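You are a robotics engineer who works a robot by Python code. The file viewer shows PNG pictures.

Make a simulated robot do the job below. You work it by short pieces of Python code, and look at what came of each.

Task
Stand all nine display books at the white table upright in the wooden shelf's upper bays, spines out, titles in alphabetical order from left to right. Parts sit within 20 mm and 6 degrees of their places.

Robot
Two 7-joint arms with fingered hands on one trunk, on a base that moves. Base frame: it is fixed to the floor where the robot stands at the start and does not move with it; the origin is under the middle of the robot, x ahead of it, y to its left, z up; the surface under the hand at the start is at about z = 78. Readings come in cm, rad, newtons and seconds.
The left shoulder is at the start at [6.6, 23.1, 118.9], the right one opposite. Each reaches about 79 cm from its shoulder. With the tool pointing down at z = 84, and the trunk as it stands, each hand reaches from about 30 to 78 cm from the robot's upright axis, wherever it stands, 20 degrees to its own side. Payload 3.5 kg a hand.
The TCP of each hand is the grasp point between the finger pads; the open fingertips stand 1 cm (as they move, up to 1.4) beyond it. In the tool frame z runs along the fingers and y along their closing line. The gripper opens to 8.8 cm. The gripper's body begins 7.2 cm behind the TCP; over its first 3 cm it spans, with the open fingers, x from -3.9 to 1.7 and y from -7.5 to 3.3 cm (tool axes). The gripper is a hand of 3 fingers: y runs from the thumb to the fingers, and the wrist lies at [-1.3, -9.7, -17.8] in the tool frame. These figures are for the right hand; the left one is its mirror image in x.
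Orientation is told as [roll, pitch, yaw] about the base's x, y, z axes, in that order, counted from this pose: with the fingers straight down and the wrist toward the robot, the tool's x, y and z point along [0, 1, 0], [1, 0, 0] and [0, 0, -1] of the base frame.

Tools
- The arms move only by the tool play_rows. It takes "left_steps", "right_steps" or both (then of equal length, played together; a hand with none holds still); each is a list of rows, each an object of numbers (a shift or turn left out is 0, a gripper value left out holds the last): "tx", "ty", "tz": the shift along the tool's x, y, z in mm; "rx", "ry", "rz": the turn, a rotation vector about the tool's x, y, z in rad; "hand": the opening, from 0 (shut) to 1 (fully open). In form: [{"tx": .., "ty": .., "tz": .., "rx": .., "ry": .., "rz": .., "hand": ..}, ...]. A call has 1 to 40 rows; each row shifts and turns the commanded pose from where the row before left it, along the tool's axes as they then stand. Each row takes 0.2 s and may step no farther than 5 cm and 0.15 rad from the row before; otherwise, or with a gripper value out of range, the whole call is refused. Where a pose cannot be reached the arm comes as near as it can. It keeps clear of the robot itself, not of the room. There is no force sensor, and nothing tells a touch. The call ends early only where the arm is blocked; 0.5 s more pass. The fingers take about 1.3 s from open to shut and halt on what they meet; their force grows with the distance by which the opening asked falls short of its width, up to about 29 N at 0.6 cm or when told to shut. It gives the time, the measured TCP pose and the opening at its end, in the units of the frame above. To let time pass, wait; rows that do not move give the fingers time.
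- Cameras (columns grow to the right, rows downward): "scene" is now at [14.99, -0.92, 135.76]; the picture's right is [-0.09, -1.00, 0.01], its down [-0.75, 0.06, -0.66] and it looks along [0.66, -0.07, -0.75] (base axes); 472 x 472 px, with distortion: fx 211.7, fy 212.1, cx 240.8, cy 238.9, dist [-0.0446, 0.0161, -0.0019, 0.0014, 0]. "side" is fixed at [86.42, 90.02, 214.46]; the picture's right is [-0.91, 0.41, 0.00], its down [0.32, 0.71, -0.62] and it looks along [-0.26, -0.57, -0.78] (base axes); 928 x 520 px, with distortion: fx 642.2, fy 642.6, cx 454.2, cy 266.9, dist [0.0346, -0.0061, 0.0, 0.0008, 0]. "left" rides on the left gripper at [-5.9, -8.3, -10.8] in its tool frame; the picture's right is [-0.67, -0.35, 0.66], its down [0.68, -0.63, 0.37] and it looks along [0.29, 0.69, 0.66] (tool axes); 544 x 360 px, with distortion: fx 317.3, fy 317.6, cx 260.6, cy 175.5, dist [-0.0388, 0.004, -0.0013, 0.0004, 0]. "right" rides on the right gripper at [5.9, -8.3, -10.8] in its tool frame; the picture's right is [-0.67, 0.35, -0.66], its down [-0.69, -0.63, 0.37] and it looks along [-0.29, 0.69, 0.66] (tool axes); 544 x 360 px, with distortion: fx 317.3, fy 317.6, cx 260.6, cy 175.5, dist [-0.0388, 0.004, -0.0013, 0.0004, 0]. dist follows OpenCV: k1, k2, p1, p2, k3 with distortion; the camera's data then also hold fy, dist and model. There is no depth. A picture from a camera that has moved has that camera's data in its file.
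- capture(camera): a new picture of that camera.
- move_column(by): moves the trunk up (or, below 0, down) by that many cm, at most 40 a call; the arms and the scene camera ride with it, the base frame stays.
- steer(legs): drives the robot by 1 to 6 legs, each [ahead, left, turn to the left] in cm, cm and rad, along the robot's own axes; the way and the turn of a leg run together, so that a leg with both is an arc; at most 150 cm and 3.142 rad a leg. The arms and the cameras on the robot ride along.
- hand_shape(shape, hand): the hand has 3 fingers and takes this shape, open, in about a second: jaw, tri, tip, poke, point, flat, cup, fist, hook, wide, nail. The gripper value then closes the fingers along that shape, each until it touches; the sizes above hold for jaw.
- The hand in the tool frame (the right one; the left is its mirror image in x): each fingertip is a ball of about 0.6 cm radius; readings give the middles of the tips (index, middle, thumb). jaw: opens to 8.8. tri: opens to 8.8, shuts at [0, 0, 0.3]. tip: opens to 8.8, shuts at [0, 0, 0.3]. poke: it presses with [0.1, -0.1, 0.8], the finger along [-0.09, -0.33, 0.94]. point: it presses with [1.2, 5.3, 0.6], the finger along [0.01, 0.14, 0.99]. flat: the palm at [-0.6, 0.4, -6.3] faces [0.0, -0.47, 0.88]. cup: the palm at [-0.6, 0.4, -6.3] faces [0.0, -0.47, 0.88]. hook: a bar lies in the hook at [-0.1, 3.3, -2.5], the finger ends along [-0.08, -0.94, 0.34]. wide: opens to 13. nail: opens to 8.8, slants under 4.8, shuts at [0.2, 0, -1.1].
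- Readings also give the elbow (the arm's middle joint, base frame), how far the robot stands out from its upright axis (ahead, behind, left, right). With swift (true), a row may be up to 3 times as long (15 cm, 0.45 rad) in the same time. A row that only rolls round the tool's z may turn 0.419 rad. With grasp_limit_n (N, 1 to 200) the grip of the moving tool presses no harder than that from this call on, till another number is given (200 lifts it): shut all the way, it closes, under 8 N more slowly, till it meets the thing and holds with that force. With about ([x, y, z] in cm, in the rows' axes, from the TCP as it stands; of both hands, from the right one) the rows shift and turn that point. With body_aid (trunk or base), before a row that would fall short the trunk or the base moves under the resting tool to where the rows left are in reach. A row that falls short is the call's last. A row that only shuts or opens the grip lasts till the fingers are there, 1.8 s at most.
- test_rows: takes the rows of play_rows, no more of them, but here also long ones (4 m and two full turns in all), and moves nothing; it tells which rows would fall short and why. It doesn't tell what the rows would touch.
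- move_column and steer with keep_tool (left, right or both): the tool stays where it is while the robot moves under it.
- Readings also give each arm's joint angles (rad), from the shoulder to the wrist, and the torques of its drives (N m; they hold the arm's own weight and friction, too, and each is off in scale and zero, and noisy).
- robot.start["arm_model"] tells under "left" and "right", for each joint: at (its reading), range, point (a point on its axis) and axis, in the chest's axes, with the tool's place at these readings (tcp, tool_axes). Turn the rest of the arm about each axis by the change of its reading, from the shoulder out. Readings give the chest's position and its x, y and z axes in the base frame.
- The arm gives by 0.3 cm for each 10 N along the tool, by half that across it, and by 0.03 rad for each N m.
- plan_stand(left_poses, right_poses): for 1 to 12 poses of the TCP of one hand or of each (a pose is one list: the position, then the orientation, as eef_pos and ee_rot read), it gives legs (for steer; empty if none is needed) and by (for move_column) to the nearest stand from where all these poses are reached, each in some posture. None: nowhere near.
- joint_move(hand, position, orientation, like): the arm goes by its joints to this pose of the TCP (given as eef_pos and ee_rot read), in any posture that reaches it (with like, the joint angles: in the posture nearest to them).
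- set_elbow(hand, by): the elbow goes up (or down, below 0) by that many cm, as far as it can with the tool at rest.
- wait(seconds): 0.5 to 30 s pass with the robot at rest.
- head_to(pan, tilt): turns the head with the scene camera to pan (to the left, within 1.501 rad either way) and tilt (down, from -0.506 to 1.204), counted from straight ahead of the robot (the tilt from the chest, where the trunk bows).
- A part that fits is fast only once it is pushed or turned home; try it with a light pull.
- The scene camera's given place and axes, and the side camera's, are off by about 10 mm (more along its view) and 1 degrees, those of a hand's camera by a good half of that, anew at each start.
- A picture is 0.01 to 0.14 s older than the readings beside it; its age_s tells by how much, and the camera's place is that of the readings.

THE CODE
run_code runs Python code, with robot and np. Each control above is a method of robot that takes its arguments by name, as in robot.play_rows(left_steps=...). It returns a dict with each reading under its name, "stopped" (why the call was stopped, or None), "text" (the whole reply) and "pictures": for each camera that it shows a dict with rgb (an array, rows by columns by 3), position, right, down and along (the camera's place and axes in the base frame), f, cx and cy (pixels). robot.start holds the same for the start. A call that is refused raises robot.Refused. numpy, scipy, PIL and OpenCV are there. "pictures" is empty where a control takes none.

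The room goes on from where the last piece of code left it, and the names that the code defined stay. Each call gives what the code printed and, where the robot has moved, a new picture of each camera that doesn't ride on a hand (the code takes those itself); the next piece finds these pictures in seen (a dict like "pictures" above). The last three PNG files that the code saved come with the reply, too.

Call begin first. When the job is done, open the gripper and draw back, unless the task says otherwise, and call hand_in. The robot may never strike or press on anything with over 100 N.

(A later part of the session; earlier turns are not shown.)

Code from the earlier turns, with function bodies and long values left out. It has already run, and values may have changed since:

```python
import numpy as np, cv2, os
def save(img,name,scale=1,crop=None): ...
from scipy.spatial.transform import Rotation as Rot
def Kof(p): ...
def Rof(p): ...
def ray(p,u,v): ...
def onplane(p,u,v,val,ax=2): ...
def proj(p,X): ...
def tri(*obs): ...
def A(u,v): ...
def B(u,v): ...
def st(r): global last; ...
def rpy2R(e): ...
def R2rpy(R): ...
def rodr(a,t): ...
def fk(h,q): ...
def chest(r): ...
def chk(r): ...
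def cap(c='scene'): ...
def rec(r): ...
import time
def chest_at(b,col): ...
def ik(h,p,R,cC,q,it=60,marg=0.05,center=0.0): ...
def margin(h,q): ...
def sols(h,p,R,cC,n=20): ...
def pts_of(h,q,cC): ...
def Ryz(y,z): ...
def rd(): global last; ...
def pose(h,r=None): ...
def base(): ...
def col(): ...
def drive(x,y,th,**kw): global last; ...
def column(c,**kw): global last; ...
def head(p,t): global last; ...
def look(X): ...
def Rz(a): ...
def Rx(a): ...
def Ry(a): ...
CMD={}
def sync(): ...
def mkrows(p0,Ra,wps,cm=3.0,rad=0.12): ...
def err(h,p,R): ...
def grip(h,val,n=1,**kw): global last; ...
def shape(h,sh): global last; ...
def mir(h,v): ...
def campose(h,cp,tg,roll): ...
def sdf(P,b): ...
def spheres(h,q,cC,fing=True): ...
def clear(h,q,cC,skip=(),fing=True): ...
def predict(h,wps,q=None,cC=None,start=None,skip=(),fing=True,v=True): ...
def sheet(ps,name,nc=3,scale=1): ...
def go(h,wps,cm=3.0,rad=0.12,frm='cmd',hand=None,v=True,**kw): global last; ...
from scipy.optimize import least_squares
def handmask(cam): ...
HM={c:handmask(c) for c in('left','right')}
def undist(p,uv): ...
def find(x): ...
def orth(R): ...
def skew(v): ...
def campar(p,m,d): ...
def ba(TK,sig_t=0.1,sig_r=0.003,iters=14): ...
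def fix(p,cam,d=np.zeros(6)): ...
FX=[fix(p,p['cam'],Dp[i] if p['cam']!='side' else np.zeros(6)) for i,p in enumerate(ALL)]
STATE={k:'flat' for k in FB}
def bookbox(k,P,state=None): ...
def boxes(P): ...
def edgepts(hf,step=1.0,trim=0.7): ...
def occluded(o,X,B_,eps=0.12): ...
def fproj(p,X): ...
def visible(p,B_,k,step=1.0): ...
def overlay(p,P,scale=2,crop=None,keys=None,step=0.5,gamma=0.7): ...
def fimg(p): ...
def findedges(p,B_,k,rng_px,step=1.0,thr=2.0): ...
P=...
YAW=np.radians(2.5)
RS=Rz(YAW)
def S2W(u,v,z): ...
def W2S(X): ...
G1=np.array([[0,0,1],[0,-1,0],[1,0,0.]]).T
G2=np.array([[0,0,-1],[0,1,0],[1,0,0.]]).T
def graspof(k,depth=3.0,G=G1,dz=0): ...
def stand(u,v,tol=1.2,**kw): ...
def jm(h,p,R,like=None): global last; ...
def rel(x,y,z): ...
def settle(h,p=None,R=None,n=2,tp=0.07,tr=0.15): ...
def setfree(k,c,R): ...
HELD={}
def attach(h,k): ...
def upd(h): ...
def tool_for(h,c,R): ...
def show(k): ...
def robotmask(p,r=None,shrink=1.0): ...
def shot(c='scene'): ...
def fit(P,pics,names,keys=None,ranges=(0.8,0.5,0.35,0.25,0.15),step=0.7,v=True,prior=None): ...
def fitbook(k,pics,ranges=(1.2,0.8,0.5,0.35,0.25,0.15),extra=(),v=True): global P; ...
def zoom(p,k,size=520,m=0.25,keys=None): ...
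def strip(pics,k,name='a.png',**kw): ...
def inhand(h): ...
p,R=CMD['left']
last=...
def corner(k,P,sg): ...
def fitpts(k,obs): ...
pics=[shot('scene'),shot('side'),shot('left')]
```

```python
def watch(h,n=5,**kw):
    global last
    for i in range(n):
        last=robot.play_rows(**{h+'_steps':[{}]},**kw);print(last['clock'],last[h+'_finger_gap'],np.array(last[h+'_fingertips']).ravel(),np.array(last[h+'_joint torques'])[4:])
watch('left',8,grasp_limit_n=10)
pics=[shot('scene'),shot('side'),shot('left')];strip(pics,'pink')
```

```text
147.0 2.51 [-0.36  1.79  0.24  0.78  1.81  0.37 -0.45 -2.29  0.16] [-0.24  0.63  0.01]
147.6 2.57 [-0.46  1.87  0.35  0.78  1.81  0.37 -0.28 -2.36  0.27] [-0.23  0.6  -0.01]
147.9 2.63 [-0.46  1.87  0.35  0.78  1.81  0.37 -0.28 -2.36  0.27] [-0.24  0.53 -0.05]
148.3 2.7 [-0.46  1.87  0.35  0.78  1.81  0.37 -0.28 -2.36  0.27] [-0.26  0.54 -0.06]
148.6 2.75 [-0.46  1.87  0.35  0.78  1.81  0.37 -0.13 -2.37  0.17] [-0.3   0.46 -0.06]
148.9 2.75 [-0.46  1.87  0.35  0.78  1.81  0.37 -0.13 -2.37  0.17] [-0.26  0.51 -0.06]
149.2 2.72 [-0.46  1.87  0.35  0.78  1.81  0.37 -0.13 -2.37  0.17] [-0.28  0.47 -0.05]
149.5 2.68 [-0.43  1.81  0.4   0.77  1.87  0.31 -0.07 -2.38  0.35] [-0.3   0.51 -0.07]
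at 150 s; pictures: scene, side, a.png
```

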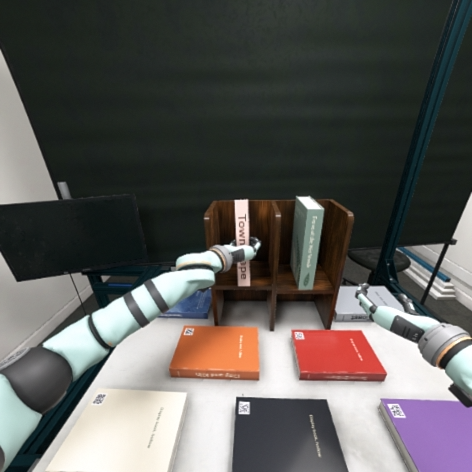

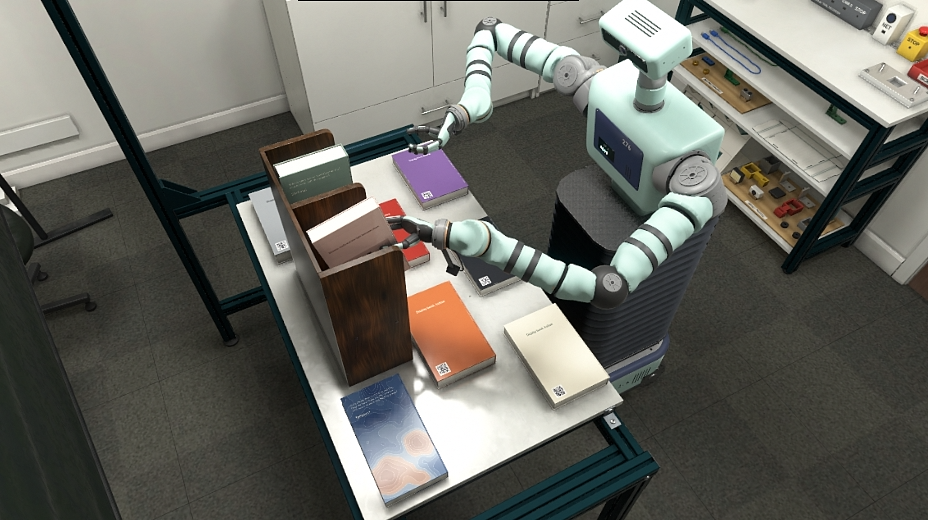

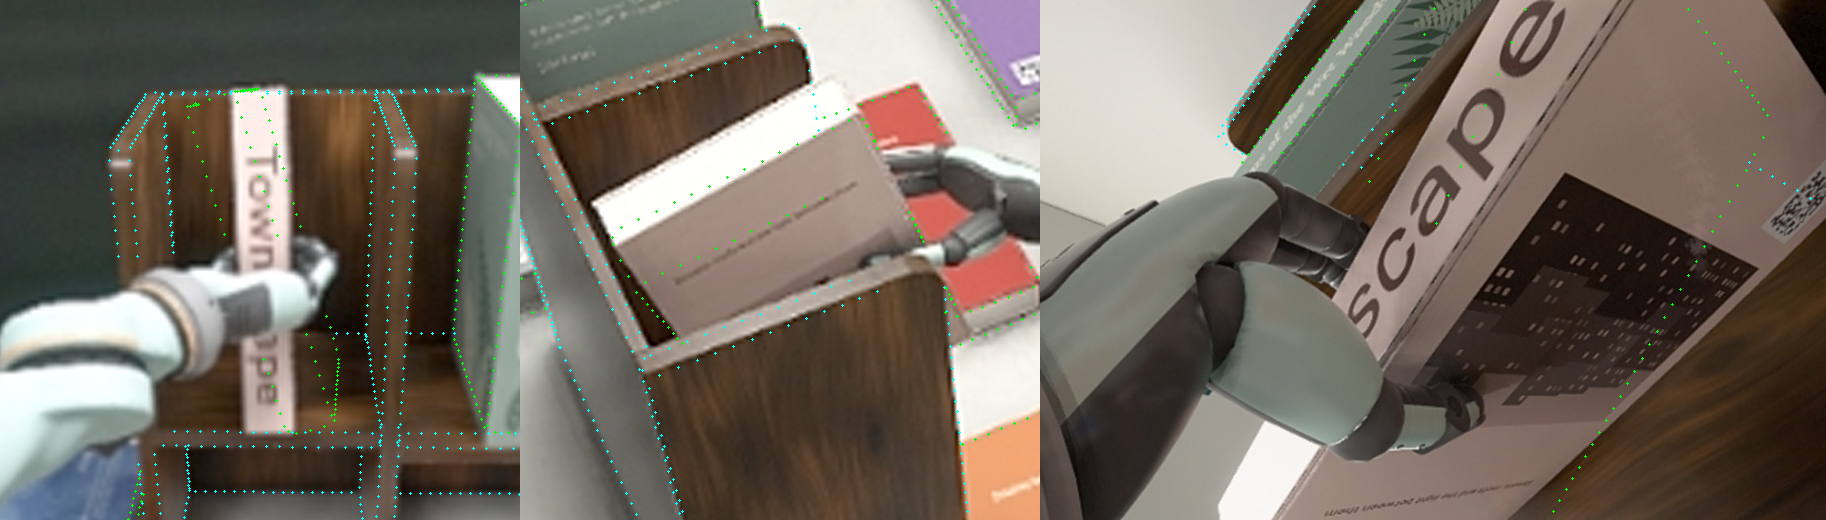

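```python
def gimg(p,sig):
    key='g%.1f'%sig
    if key not in p:
        f=cv2.GaussianBlur(fimg(p),(0,0),sig);gx=cv2.Sobel(f,cv2.CV_32F,1,0)/8*sig;gy=cv2.Sobel(f,cv2.CV_32F,0,1)/8*sig;p[key]=np.dstack([gx,gy])
    return p[key]
def score(k,pics,sigcm=0.3):
    B_=boxes(P);tot=0
    for p in pics:
        U,Dd,X,uv=visible(p,B_,k,1.5)
        if len(U)<3:continue
        c,R,hf=B_[k];t=fproj(p,X+0.05*R.T[Dd])-uv;t/=np.linalg.norm(t,axis=1)[:,None]+1e-9
        sig=float(np.clip(round(sigcm*p['f']/np.linalg.norm(c-p['position'])),1,6));g=gimg(p,sig)[np.round(uv[:,1]).astype(int),np.round(uv[:,0]).astype(int)]
        m=np.linalg.norm(-g[:,:3]*t[:,1:2]+g[:,3:]*t[:,0:1],axis=1);tot+=np.sqrt(np.minimum(m,40)).mean()
    return tot
def search(h,pics,pr=np.arange(-6,16,2.5),rr=np.arange(-6,6.1,2),yr=(0,)):
    k=HELD[h][0];upd(h);c,R,hf=bookbox(k,P);pt,_=pose(h);best=(-1,)
    for a in pr:
        for b in rr:
            for y in yr:
                dR=R@Rz(np.radians(y))@Ry(np.radians(a))@Rx(np.radians(b))@R.T;setfree(k,pt+dR@(c-pt),dR@R);best=max(best,(score(k,pics),a,b,y))
    _,a,b,y=best;dR=R@Rz(np.radians(y))@Ry(np.radians(a))@Rx(np.radians(b))@R.T;setfree(k,pt+dR@(c-pt),dR@R)
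def meas(h,cams=None,srch=True,name='a.png',**kw):
    global pics
    pics=[shot(c) for c in(cams or('scene','side',h))];k=HELD[h][0]
    if srch:search(h,pics,**kw)
    else:upd(h)
    fitbook(k,pics,ranges=(0.8,0.5,0.35,0.25,0.15));inhand(h)
    if name:strip(pics,k,name)
t0=time.time();meas('left',pr=np.arange(-3,7,2),rr=np.arange(10,22,2),yr=(0,3,6));print(time.time()-t0)
```

```text
fit n 223 med 0.51 
pink S [  5.09   9.47 110.8 ] yaw,pitch,roll [ 0.3  13.19 -0.79] u -4.85 15.02 v 7.54 11.41 zmin 97.41
 in hand: centre [-1.11 -0.07  3.97] rot(book axes) deg [-0.76 13.32  0.39] gap 2.68 [-0.43  1.81  0.4   0.77  1.87  0.31 -0.07 -2.38  0.35]
7.544908285140991
at 150 s; pictures: a.png
```

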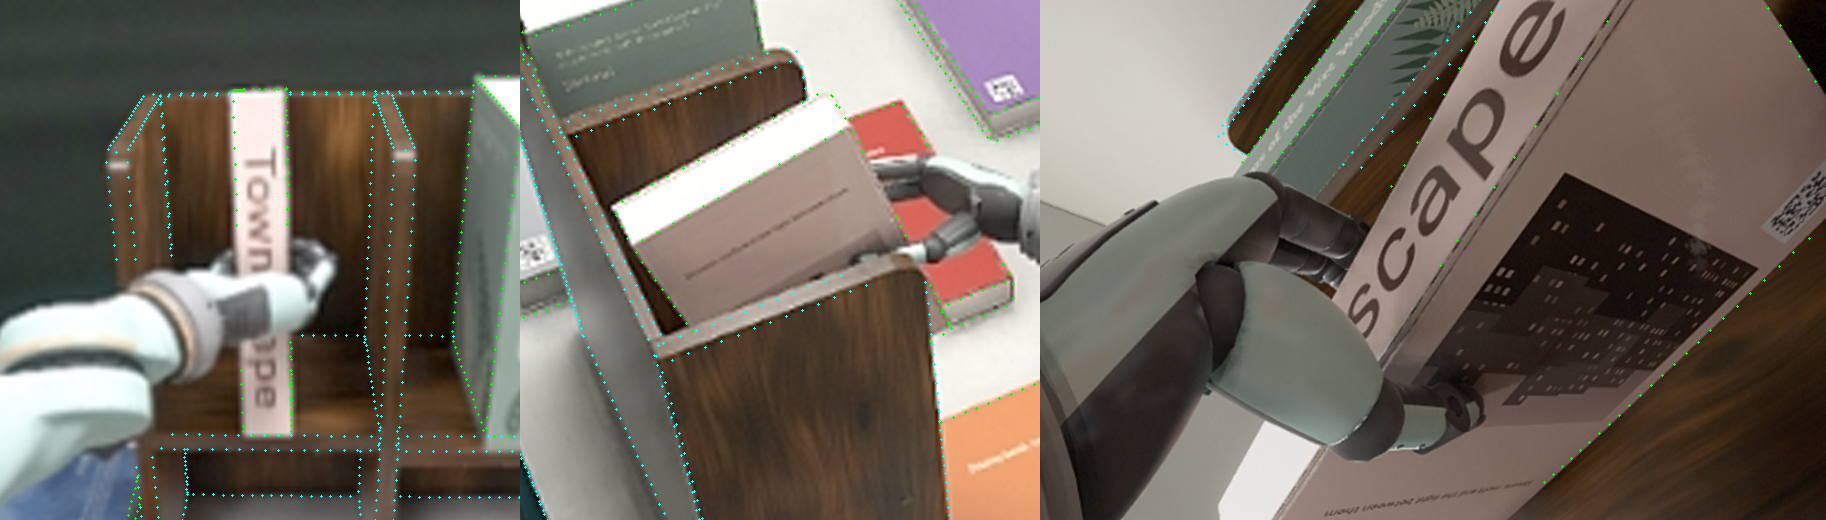

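```python
CMD['left']=pose('left')
w=tool_for('left',S2W(4.8,9.5,P['sf']+12+1.3),RS);print(W2S(w[0]),W2S(pose('left')[0]))
go('left',w,cm=0.4,rad=0.03)
meas('left',pr=np.arange(-2,10,2),rr=(-2,0,2),name='a.png');print(last['clock'])
last=robot.wait(seconds=4)
meas('left',pr=np.arange(-2,8,2),rr=(-2,0,2),name='b.png');print(last['clock'])
```

```text
[  0.68   9.44 110.61] [  1.11   9.4  111.91]
left at [ 64.2    3.4  110.55] err [-0.15  0.04 -0.06] [0.51 0.37 0.14] gap 2.75 q [ 1.15  0.48 -0.66  1.31  0.18 -0.17 -0.88] col 22.1
fit n 203 med 0.4 
pink S [  4.88   9.65 110.32] yaw,pitch,roll [1.16 5.44 0.12] u -3.64 13.39 v 7.78 11.52 zmin 97.66
 in hand: centre [-1.21 -0.17  4.19] rot(book axes) deg [-1.11 18.41  1.4 ] gap 2.75 [-0.51  1.95  0.42  0.85  1.91  0.32 -0.02 -2.31  0.17]
151.5
fit n 222 med 0.65 
pink S [  4.74   9.65 110.1 ] yaw,pitch,roll [ 0.52  5.4  -0.21] u -3.75 13.23 v 7.82 11.49 zmin 97.45
 in hand: centre [-1.42 -0.05  3.9 ] rot(book axes) deg [-1.2  18.82  0.67] gap 2.85 [-0.51  1.8   0.32  0.85  1.91  0.32 -0.02 -2.31  0.17]
155.5
at 156 s; pictures: scene, side, a.png, b.png
```

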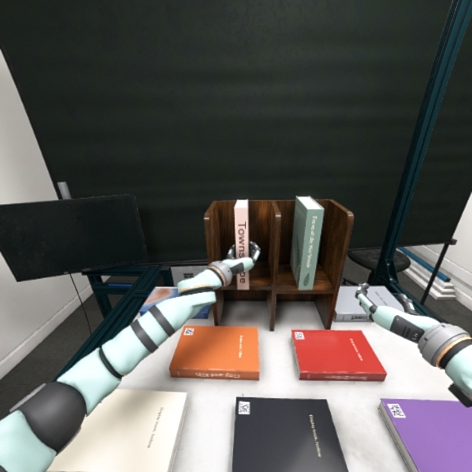

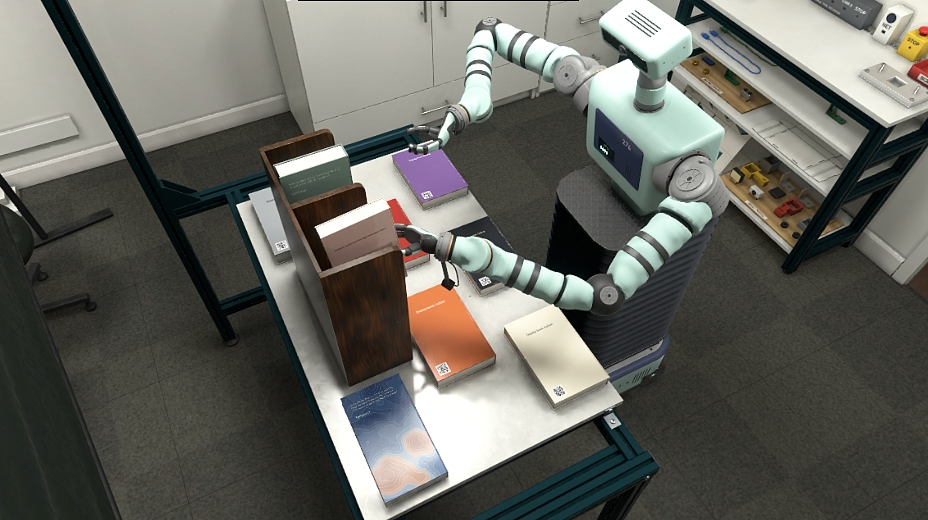

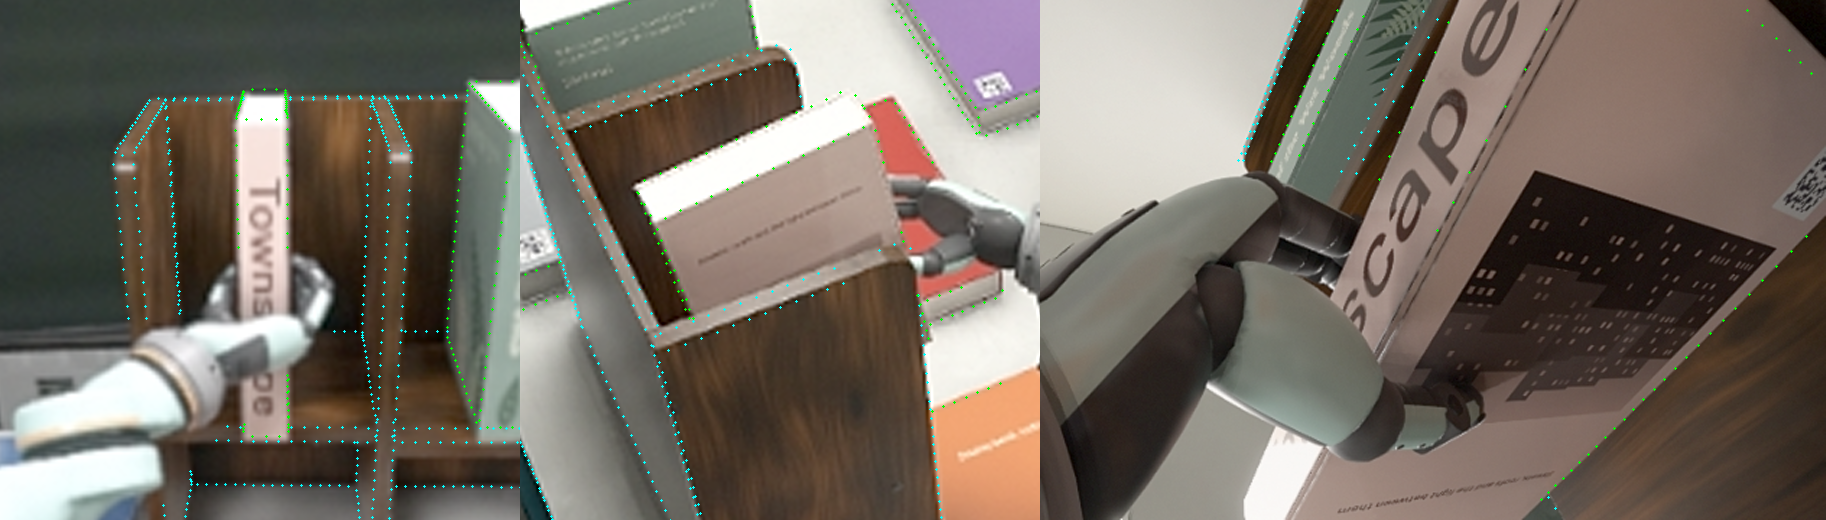

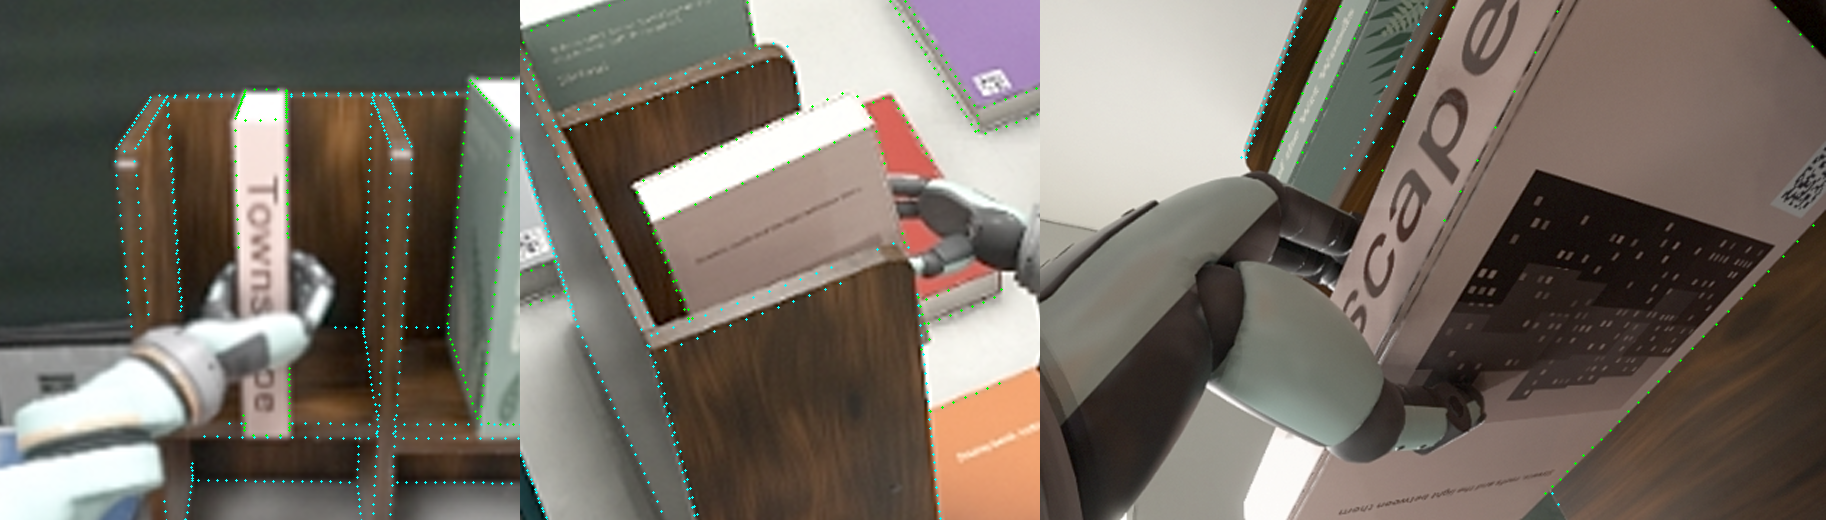

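```python
p,R=CMD['left'];go('left',(p+RS@[-1.0,0,1.2],R),cm=0.4)
meas('left',pr=np.arange(-2,10,2),rr=(-2,0,2),name='a.png');print(last['clock'],last['left_joint torques'])
```

```text
left at [ 63.28   3.45 111.77] err [-0.07  0.13 -0.04] [0.23 0.02 0.19] gap 2.85 q [ 1.14  0.5  -0.65  1.38  0.2  -0.23 -0.86] col 22.1
fit n 211 med 0.29 
pink S [  3.69   9.64 110.98] yaw,pitch,roll [ 0.9  13.59 -0.34] u -6.32 13.71 v 7.69 11.58 zmin 97.57
 in hand: centre [-1.71 -0.05  3.79] rot(book axes) deg [-1.38 26.9   1.09] gap 2.85 [-0.51  1.8   0.32  0.85  1.91  0.32 -0.02 -2.31  0.17]
156.6 [15.7, 3.56, 4.66, 4.25, -0.31, 0.69, -0.13]
at 157 s; pictures: scene, side, a.png
```

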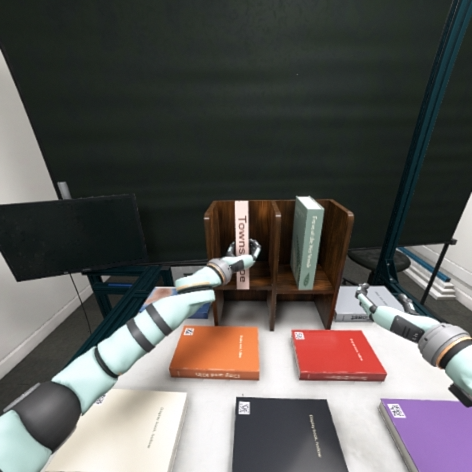

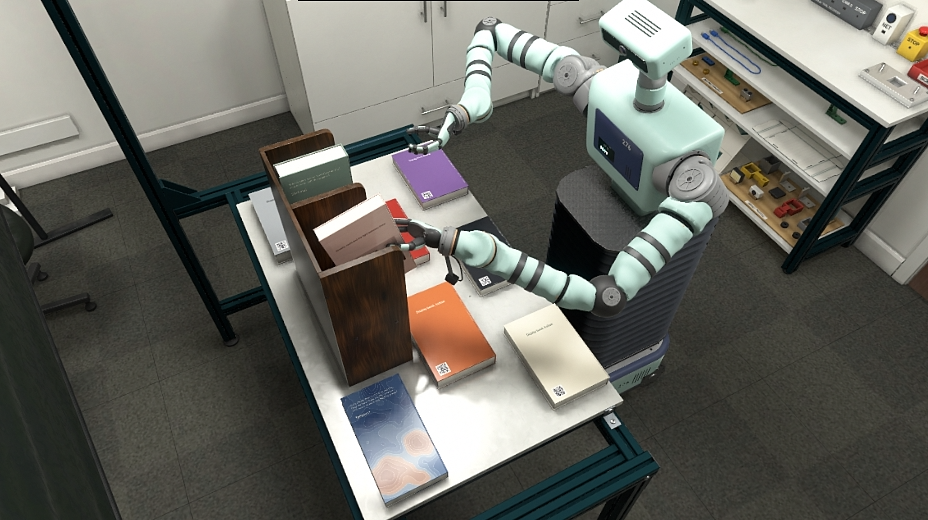

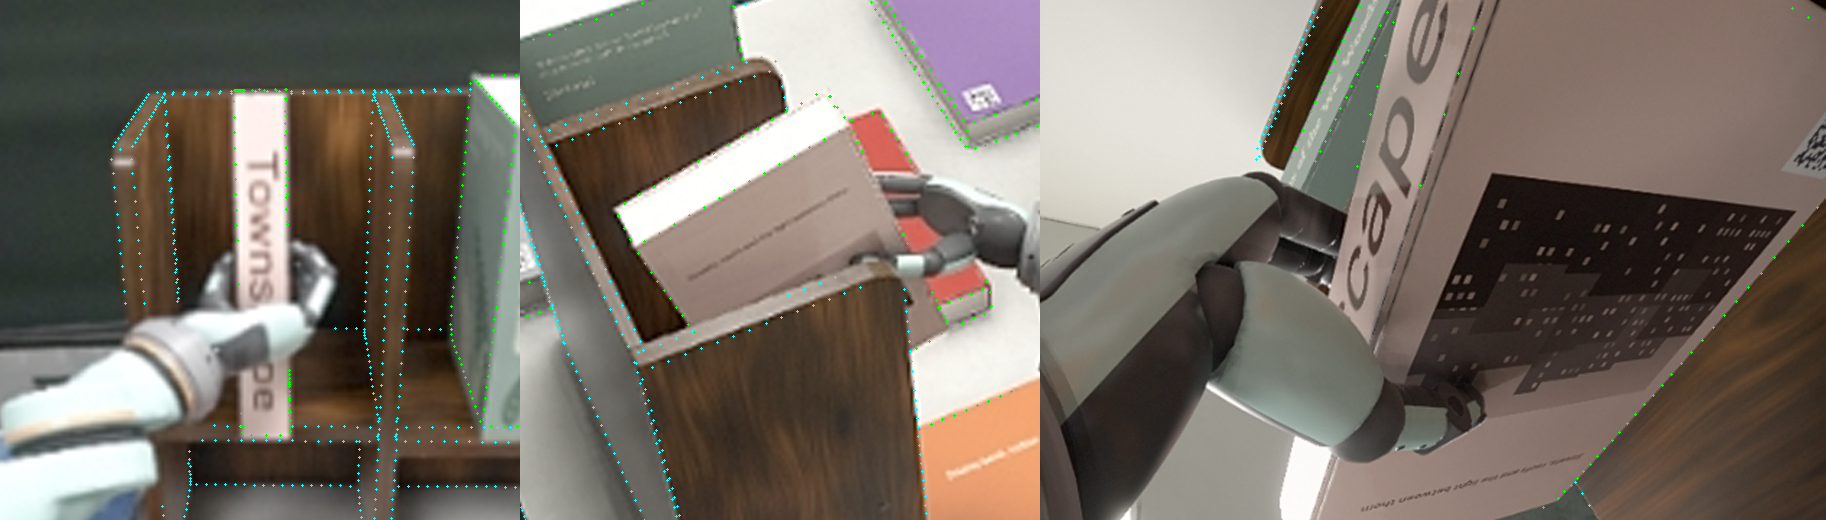

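```python
def RB(phi,Rb=None,G=G1): return (RS if Rb is None else Rb)@Ry(-np.radians(phi))@G
w=(S2W(-2.0,9.5,110.4),RB(40))
predict('left',[w,(w[0],RB(55))],fing=False)
go('left',w,cm=0.5,rad=0.05)
meas('left',pr=np.arange(8,24,2),rr=(-3,0,3),name='a.png');print(last['clock'],last['left_joint torques'],last['left_elbow'])
```

```text
-> [ 61.68   3.3  110.4 ] e 0.0 marg 0.61 q6 0.08 (3.3, 'cam', 'shelf') [ 0.97  0.2  -0.33  1.13 -0.32  0.46 -1.37]
  -> [ 61.68   3.3  110.4 ] e 0.01 marg 0.53 q6 0.7 (0.1, 'cam', 'shelf') [ 1.08  0.13 -0.25  0.77 -0.45  0.98 -1.75]
left at [ 61.7    3.24 110.3 ] err [ 0.02 -0.06 -0.1 ] [ 0.28  0.07 -0.05] gap 2.84 q [ 0.96  0.22 -0.35  1.16 -0.28  0.44 -1.38] col 22.1
fit n 204 med 0.33 
pink S [  2.09   9.72 110.18] yaw,pitch,roll [ 0.77  4.68 -1.97] u -6.26 10.44 v 7.47 11.96 zmin 97.56
 in hand: centre [-2.7  -0.28  3.04] rot(book axes) deg [-1.9  44.61  1.66] gap 2.84 [-0.58  1.81  0.3   0.85  1.91  0.32 -0.19 -2.31  0.13]
159.0 [15.05, 2.25, 2.25, 6.23, -0.01, 0.67, -0.09] [20.69, 23.89, 95.51]
at 159 s; pictures: scene, side, a.png
```

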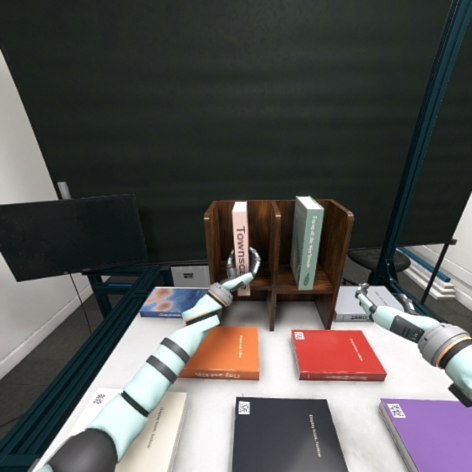

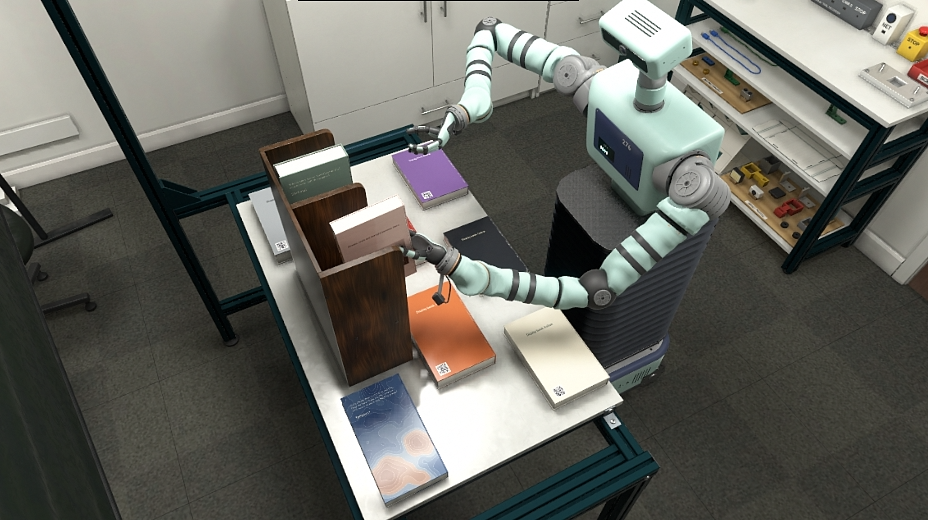

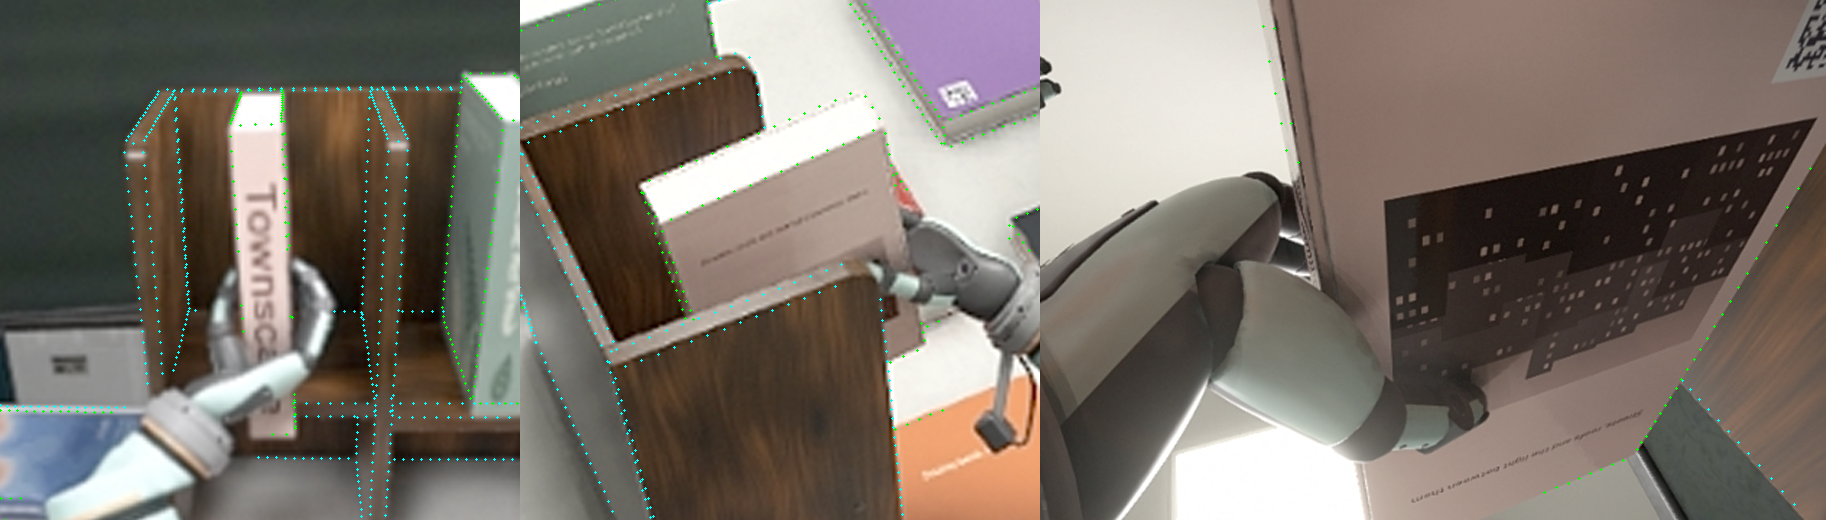

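```python
p,R=CMD['left'];go('left',(p+RS@[0,0,1.5],R),cm=0.4)
meas('left',pr=np.arange(-2,12,2),rr=(-3,0,3),name='a.png');print(last['clock'],last['left_joint torques'])
```

```text
left at [ 61.65   3.11 111.8 ] err [-0.03 -0.19 -0.1 ] [0.28 0.18 0.01] gap 2.84 q [ 0.98  0.23 -0.35  1.18 -0.27  0.4  -1.35] col 22.1
fit n 214 med 0.49 
pink S [  2.22   9.6  111.48] yaw,pitch,roll [ 1.21  7.35 -1.95] u -6.67 11.11 v 7.29 11.91 zmin 98.58
 in hand: centre [-2.97 -0.28  3.06] rot(book axes) deg [-1.77 47.16  2.07] gap 2.84 [-0.58  1.81  0.3   0.85  1.91  0.32  0.04 -2.27  0.23]
160.2 [14.6, 2.08, 2.61, 6.47, 0.03, 0.71, -0.16]
at 160 s; pictures: scene, side, a.png
```

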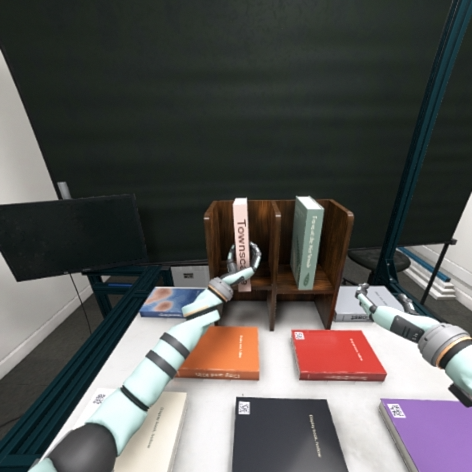

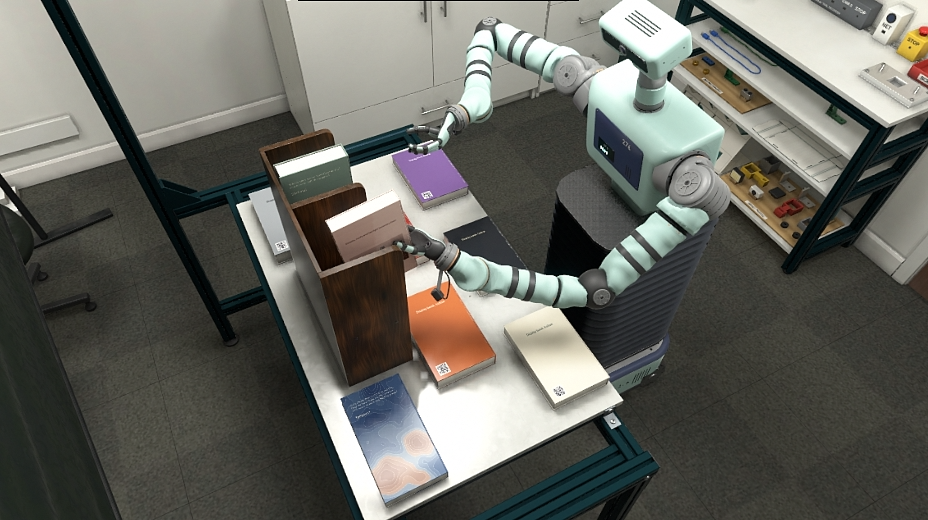

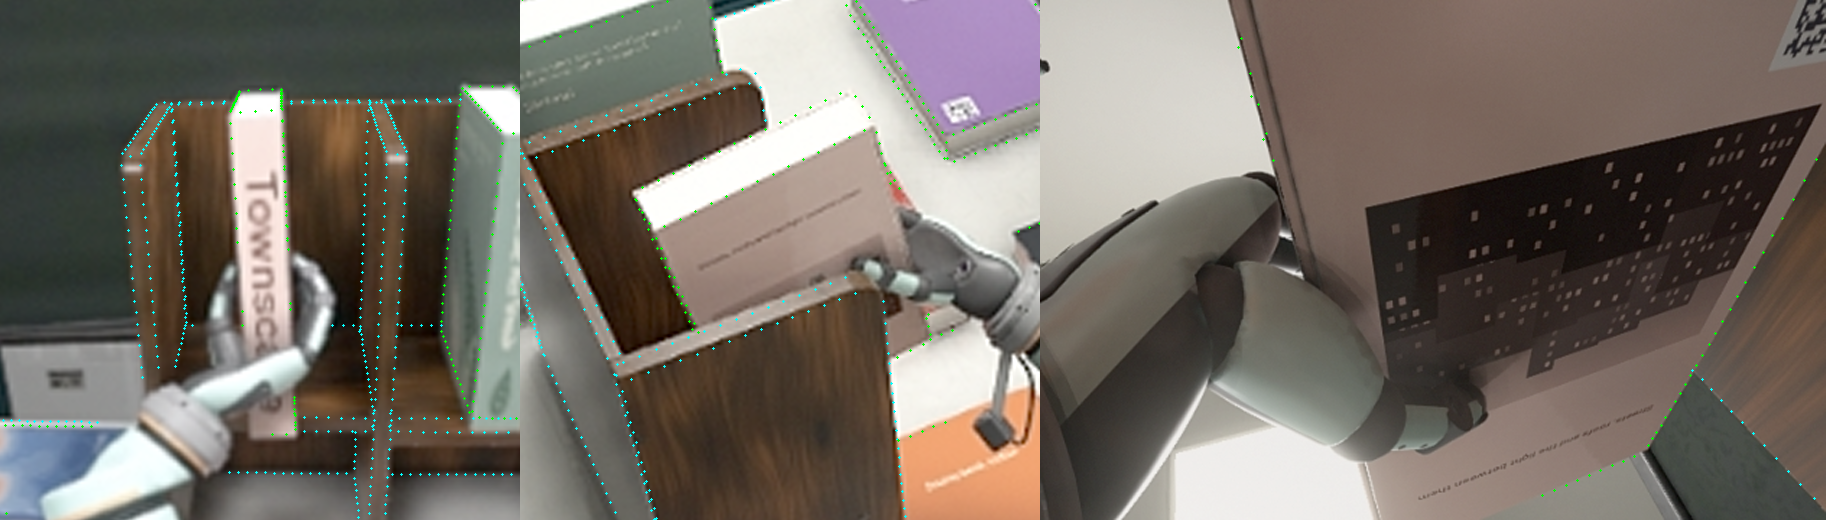

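```python
w=tool_for('left',S2W(1.5,9.5,P['sf']+12+1.6),RS);print(W2S(w[0]))
go('left',w,cm=0.5,rad=0.04)
meas('left',srch=False,name='a.png');print(last['clock'],last['left_joint torques'])
last=robot.wait(seconds=12)
meas('left',pr=np.arange(-2,5,2),rr=(-3,0,3),name='b.png');print(last['clock'],last['left_joint torques'])
```

```text
[ -2.76   9.31 110.5 ]
left at [ 60.85   2.94 110.38] err [-0.07 -0.14 -0.12] [ 0.25 -0.01  0.01] gap 2.84 q [ 0.98  0.21 -0.34  1.08 -0.35  0.63 -1.51] col 22.1
fit n 241 med 0.44 
pink S [  1.42   9.36 110.7 ] yaw,pitch,roll [0.59 0.31 0.16] u -6.04 8.88 v 7.53 11.19 zmin 98.65
 in hand: centre [-2.91 -0.28  3.12] rot(book axes) deg [-1.63 47.5   2.65] gap 2.84 [-0.58  1.81  0.3   0.85  1.91  0.32  0.04 -2.27  0.23]
161.6 [14.78, 1.89, 2.44, 6.53, 0.05, 0.72, -0.18]
fit n 241 med 0.5 
pink S [  1.38   9.33 110.63] yaw,pitch,roll [ 0.22  0.13 -0.07] u -6.03 8.79 v 7.57 11.09 zmin 98.6
 in hand: centre [-2.94 -0.23  3.04] rot(book axes) deg [-2.   47.32  2.39] gap 2.79 [-0.5   1.85  0.35  0.84  1.75  0.32 -0.08 -2.33  0.3 ]
173.6 [15.33, 1.97, 2.26, 6.48, 0.14, 0.66, -0.1]
at 174 s; pictures: scene, side, a.png, b.png
```

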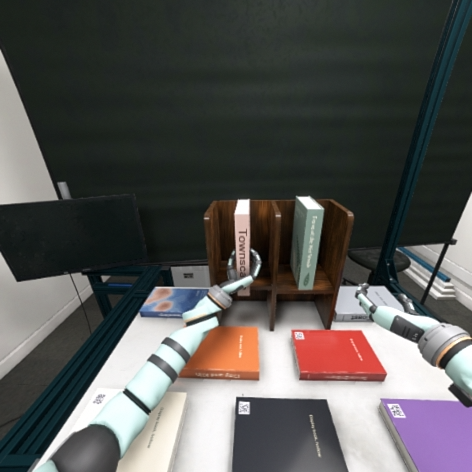

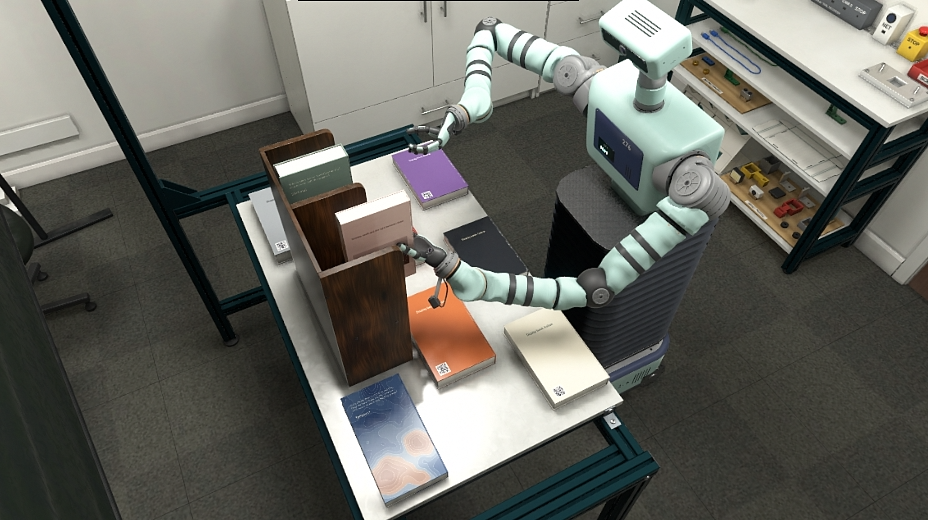

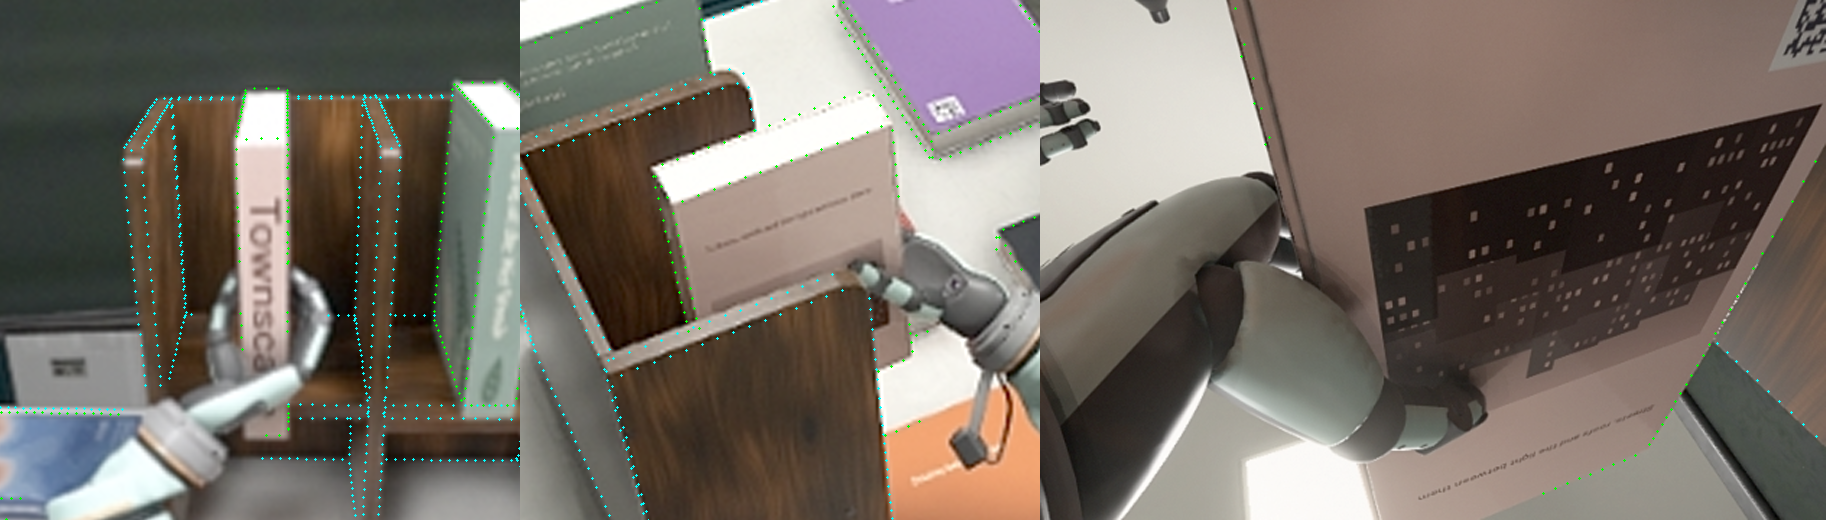

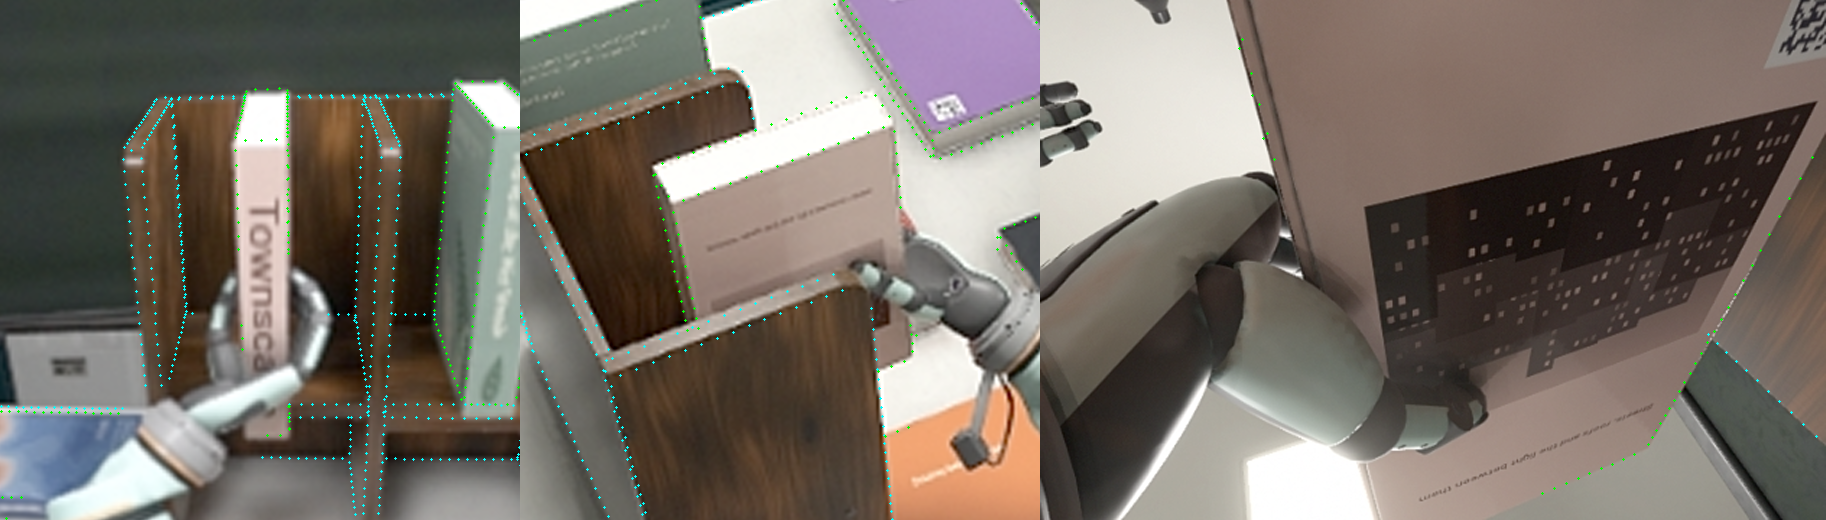

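```python
PHI=47
RBU=RB(PHI);RBF=RB(PHI,RS@Rx(np.pi/2))
for cl,ub,dv in((22,-70,0),(22,-70,-10),(28,-66,0),(28,-66,8),(16,-72,0)):
    X=S2W(ub,-5+dv,0);cC=chest_at([X[0],X[1],YAW],cl);print('col',cl,'stand',ub,dv)
    for q in sols('left',S2W(-2,-5,110),RBU,cC,8):
        q2,e=q,0
        for u in(-5,-8,-11,-14):q2,e=ik('left',S2W(u,-5,111),RBU,cC,q2)
        print('  ',q,round(margin('left',q),2),'elz',pts_of('left',q,cC)[3][2].round(),'| out',round(e,1),q2,pts_of('left',q2,cC)[3][2].round())
for cl,ub,dv in((22,-88,0),(22,-88,-10),(16,-90,-5)):
    X=S2W(ub,-5+dv,0);cC=chest_at([X[0],X[1],YAW],cl);print('FLAT col',cl,'stand',ub,dv)
    for q in sols('left',S2W(-41,-5,80),RBF,cC,8):print('  ',q,round(margin('left',q),2),'elz',pts_of('left',q,cC)[3][2].round())
```

```text
col 22 stand -70 0
   [ 1.22  0.49 -1.12  1.15 -1.7  -0.88  1.19] 0.89 elz 103.0 | out 0.0 [ 0.97  0.62 -1.    1.78 -1.44 -0.74  0.57] 98.0
   [ 0.99  0.27 -0.57  1.14  0.21  0.59 -1.92] 0.67 elz 96.0 | out 0.0 [ 0.65  0.25 -0.5   1.76  0.27  0.21 -1.99] 89.0
   [ 1.64  0.52 -1.91  1.16 -0.83 -1.44  1.36] 0.65 elz 113.0 | out 0.0 [ 1.66  0.72 -1.89  1.78 -0.69 -1.61  1.  ] 115.0
   [ 0.9  -0.06 -0.02  1.13 -0.95  0.68 -1.27] 0.35 elz 93.0 | out 0.0 [ 0.56  0.03 -0.3   1.75 -1.04  0.32 -0.91] 87.0
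   [ 0.9  -0.13  0.09  1.14  2.38 -0.75  2.33] 0.27 elz 93.0 | out 0.0 [ 0.54 -0.05 -0.24  1.75  2.09 -0.41  2.55] 87.0
col 22 stand -70 -10
   [ 0.88  0.45 -0.45  1.26  0.    0.63 -1.64] 0.85 elz 95.0 | out 0.0 [ 0.55  0.49 -0.39  1.86  0.07  0.3  -1.64] 90.0
   [ 1.04  0.66 -0.88  1.27 -2.04 -0.8   1.44] 0.82 elz 101.0 | out 0.0 [ 0.71  0.76 -0.69  1.87 -1.91 -0.54  0.94] 96.0
   [ 0.82  0.05  0.12  1.26  2.41 -0.83  2.54] 0.46 elz 92.0 | out 0.0 [ 0.47  0.12 -0.08  1.86  2.17 -0.54  2.74] 86.0
col 28 stand -66 0
   [ 1.02  0.4  -1.07  1.09 -1.87 -0.95  1.26] 0.8 elz 105.0 | out 0.0 [ 0.74  0.53 -0.99  1.71 -1.74 -0.75  0.72] 100.0
   [ 0.74 -0.2   0.13  1.08  2.44 -0.92  2.24] 0.2 elz 98.0 | out 0.0 [ 0.3  -0.21 -0.17  1.68  2.19 -0.69  2.42] 92.0
col 28 stand -66 8
   [ 1.1   0.16 -1.06  0.86 -1.89 -0.97  1.23] 0.56 elz 105.0 | out 0.0 [ 0.79  0.28 -0.99  1.54 -1.77 -0.71  0.62] 99.0
   [ 0.96  0.03 -0.66  0.85  0.2   0.81 -2.16] 0.43 elz 102.0 | out 0.0 [ 0.56  0.05 -0.65  1.53  0.26  0.42 -2.28] 94.0
   [ 0.87 -0.2  -0.1   0.84 -0.7   0.83 -1.74] 0.2 elz 100.0 | out 0.0 [ 0.42 -0.19 -0.39  1.52 -0.79  0.48 -1.5 ] 93.0
col 16 stand -72 0
   [ 1.2   0.46 -0.72  1.31 -2.08 -0.48  1.12] 0.79 elz 94.0 | out 0.0 [ 0.79  0.2  -0.37  1.88 -2.13  0.07  0.47] 83.0
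   [ 1.06  0.19 -0.29  1.3  -0.39  0.35 -1.34] 0.59 elz 89.0 | out 0.0 [ 0.81  0.26 -0.42  1.88 -0.34 -0.04 -1.22] 84.0
   [ 1.03 -0.01 -0.03  1.3   2.27 -0.5   2.48] 0.39 elz 87.0 | out 0.0 [ 0.83  0.31 -0.46  1.88  2.01  0.09  2.69] 84.0
   [ 1.03 -0.06  0.05  1.3  -1.27  0.56 -0.87] 0.34 elz 87.0 | out 0.0 [ 0.76  0.11 -0.3   1.88 -1.88  0.18  0.1 ] 82.0
FLAT col 22 stand -88 0
   [ 0.81  0.72 -1.25  1.93  0.37 -0.8  -2.04] 0.59 elz 96.0
   [ 1.45  0.68 -2.01  1.92 -0.03 -0.85 -0.99] 0.56 elz 109.0
FLAT col 22 stand -88 -10
FLAT col 16 stand -90 -5
   [ 0.66  0.83 -0.84  2.16  0.73 -0.99 -2.39] 0.35 elz 88.0
   [ 1.87  0.84 -2.29  2.16  2.55  0.88  1.98] 0.28 elz 112.0
at 174 s; pictures: none, as the robot has not moved
```

```python
print('mon TR',tri((FX[2],116,74.4),(FX[11],131,99),(FX[23],98,126),(FX[6],114,161)))
print('mon BR',tri((FX[2],140.8,148.8),(FX[11],150,164),(FX[23],124,195),(FX[6],127,240)))
print('mon BL',tri((FX[2],24.8,173.6),(FX[11],49,184),(pics[0],16,281)))
print('post',tri((FX[2],352,143),(FX[6],372,229),(FX[-1],165,188)))
last=robot.set_elbow(hand='left',by=10);st(last);CMD['left']=pose('left')
upd('left');w=tool_for('left',S2W(-9.5,9.4,P['sf']+12+2),RS)
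_=predict('left',w,fing=False)
```

```text
mon TR (array([111.95,  62.78, 115.25]), [0.09, 0.13, 0.44, 0.32])
mon BR (array([118.03,  67.17,  73.39]), [1.21, 1.76, 1.44, 0.9])
mon BL (array([ 88.61, 125.2 ,  75.27]), [0.54, 0.34, 0.27])
post (array([107.78, -66.63,  81.04]), [0.27, 0.5, 0.72])
t 175.1 stop None base [-9.03, -2.52, 0.044] trunk [-22.1, 23.4]
  left [60.9, 3.13, 110.48] [2.395, 0.046, -1.545] gap 2.68 q [ 1.32  0.57 -1.27  1.1   1.01  0.96 -2.34] el [25.08, 29.78, 106.08]
  right [45.74, -26.14, 109.43] [-1.569, -0.003, 1.266] gap 5.3 q [ 0.71  1.51 -0.65  2.38  0.06 -0.88  0.33] el [9.8, -53.91, 113.38]
  -> [ 49.97   2.57 110.89] e 0.0 marg 0.24 q6 0.82 (6.0, 'cam', 'shelf') [ 1.09  0.73 -1.12  1.68  1.24  0.82 -2.76]
at 175 s; pictures: scene, side
```

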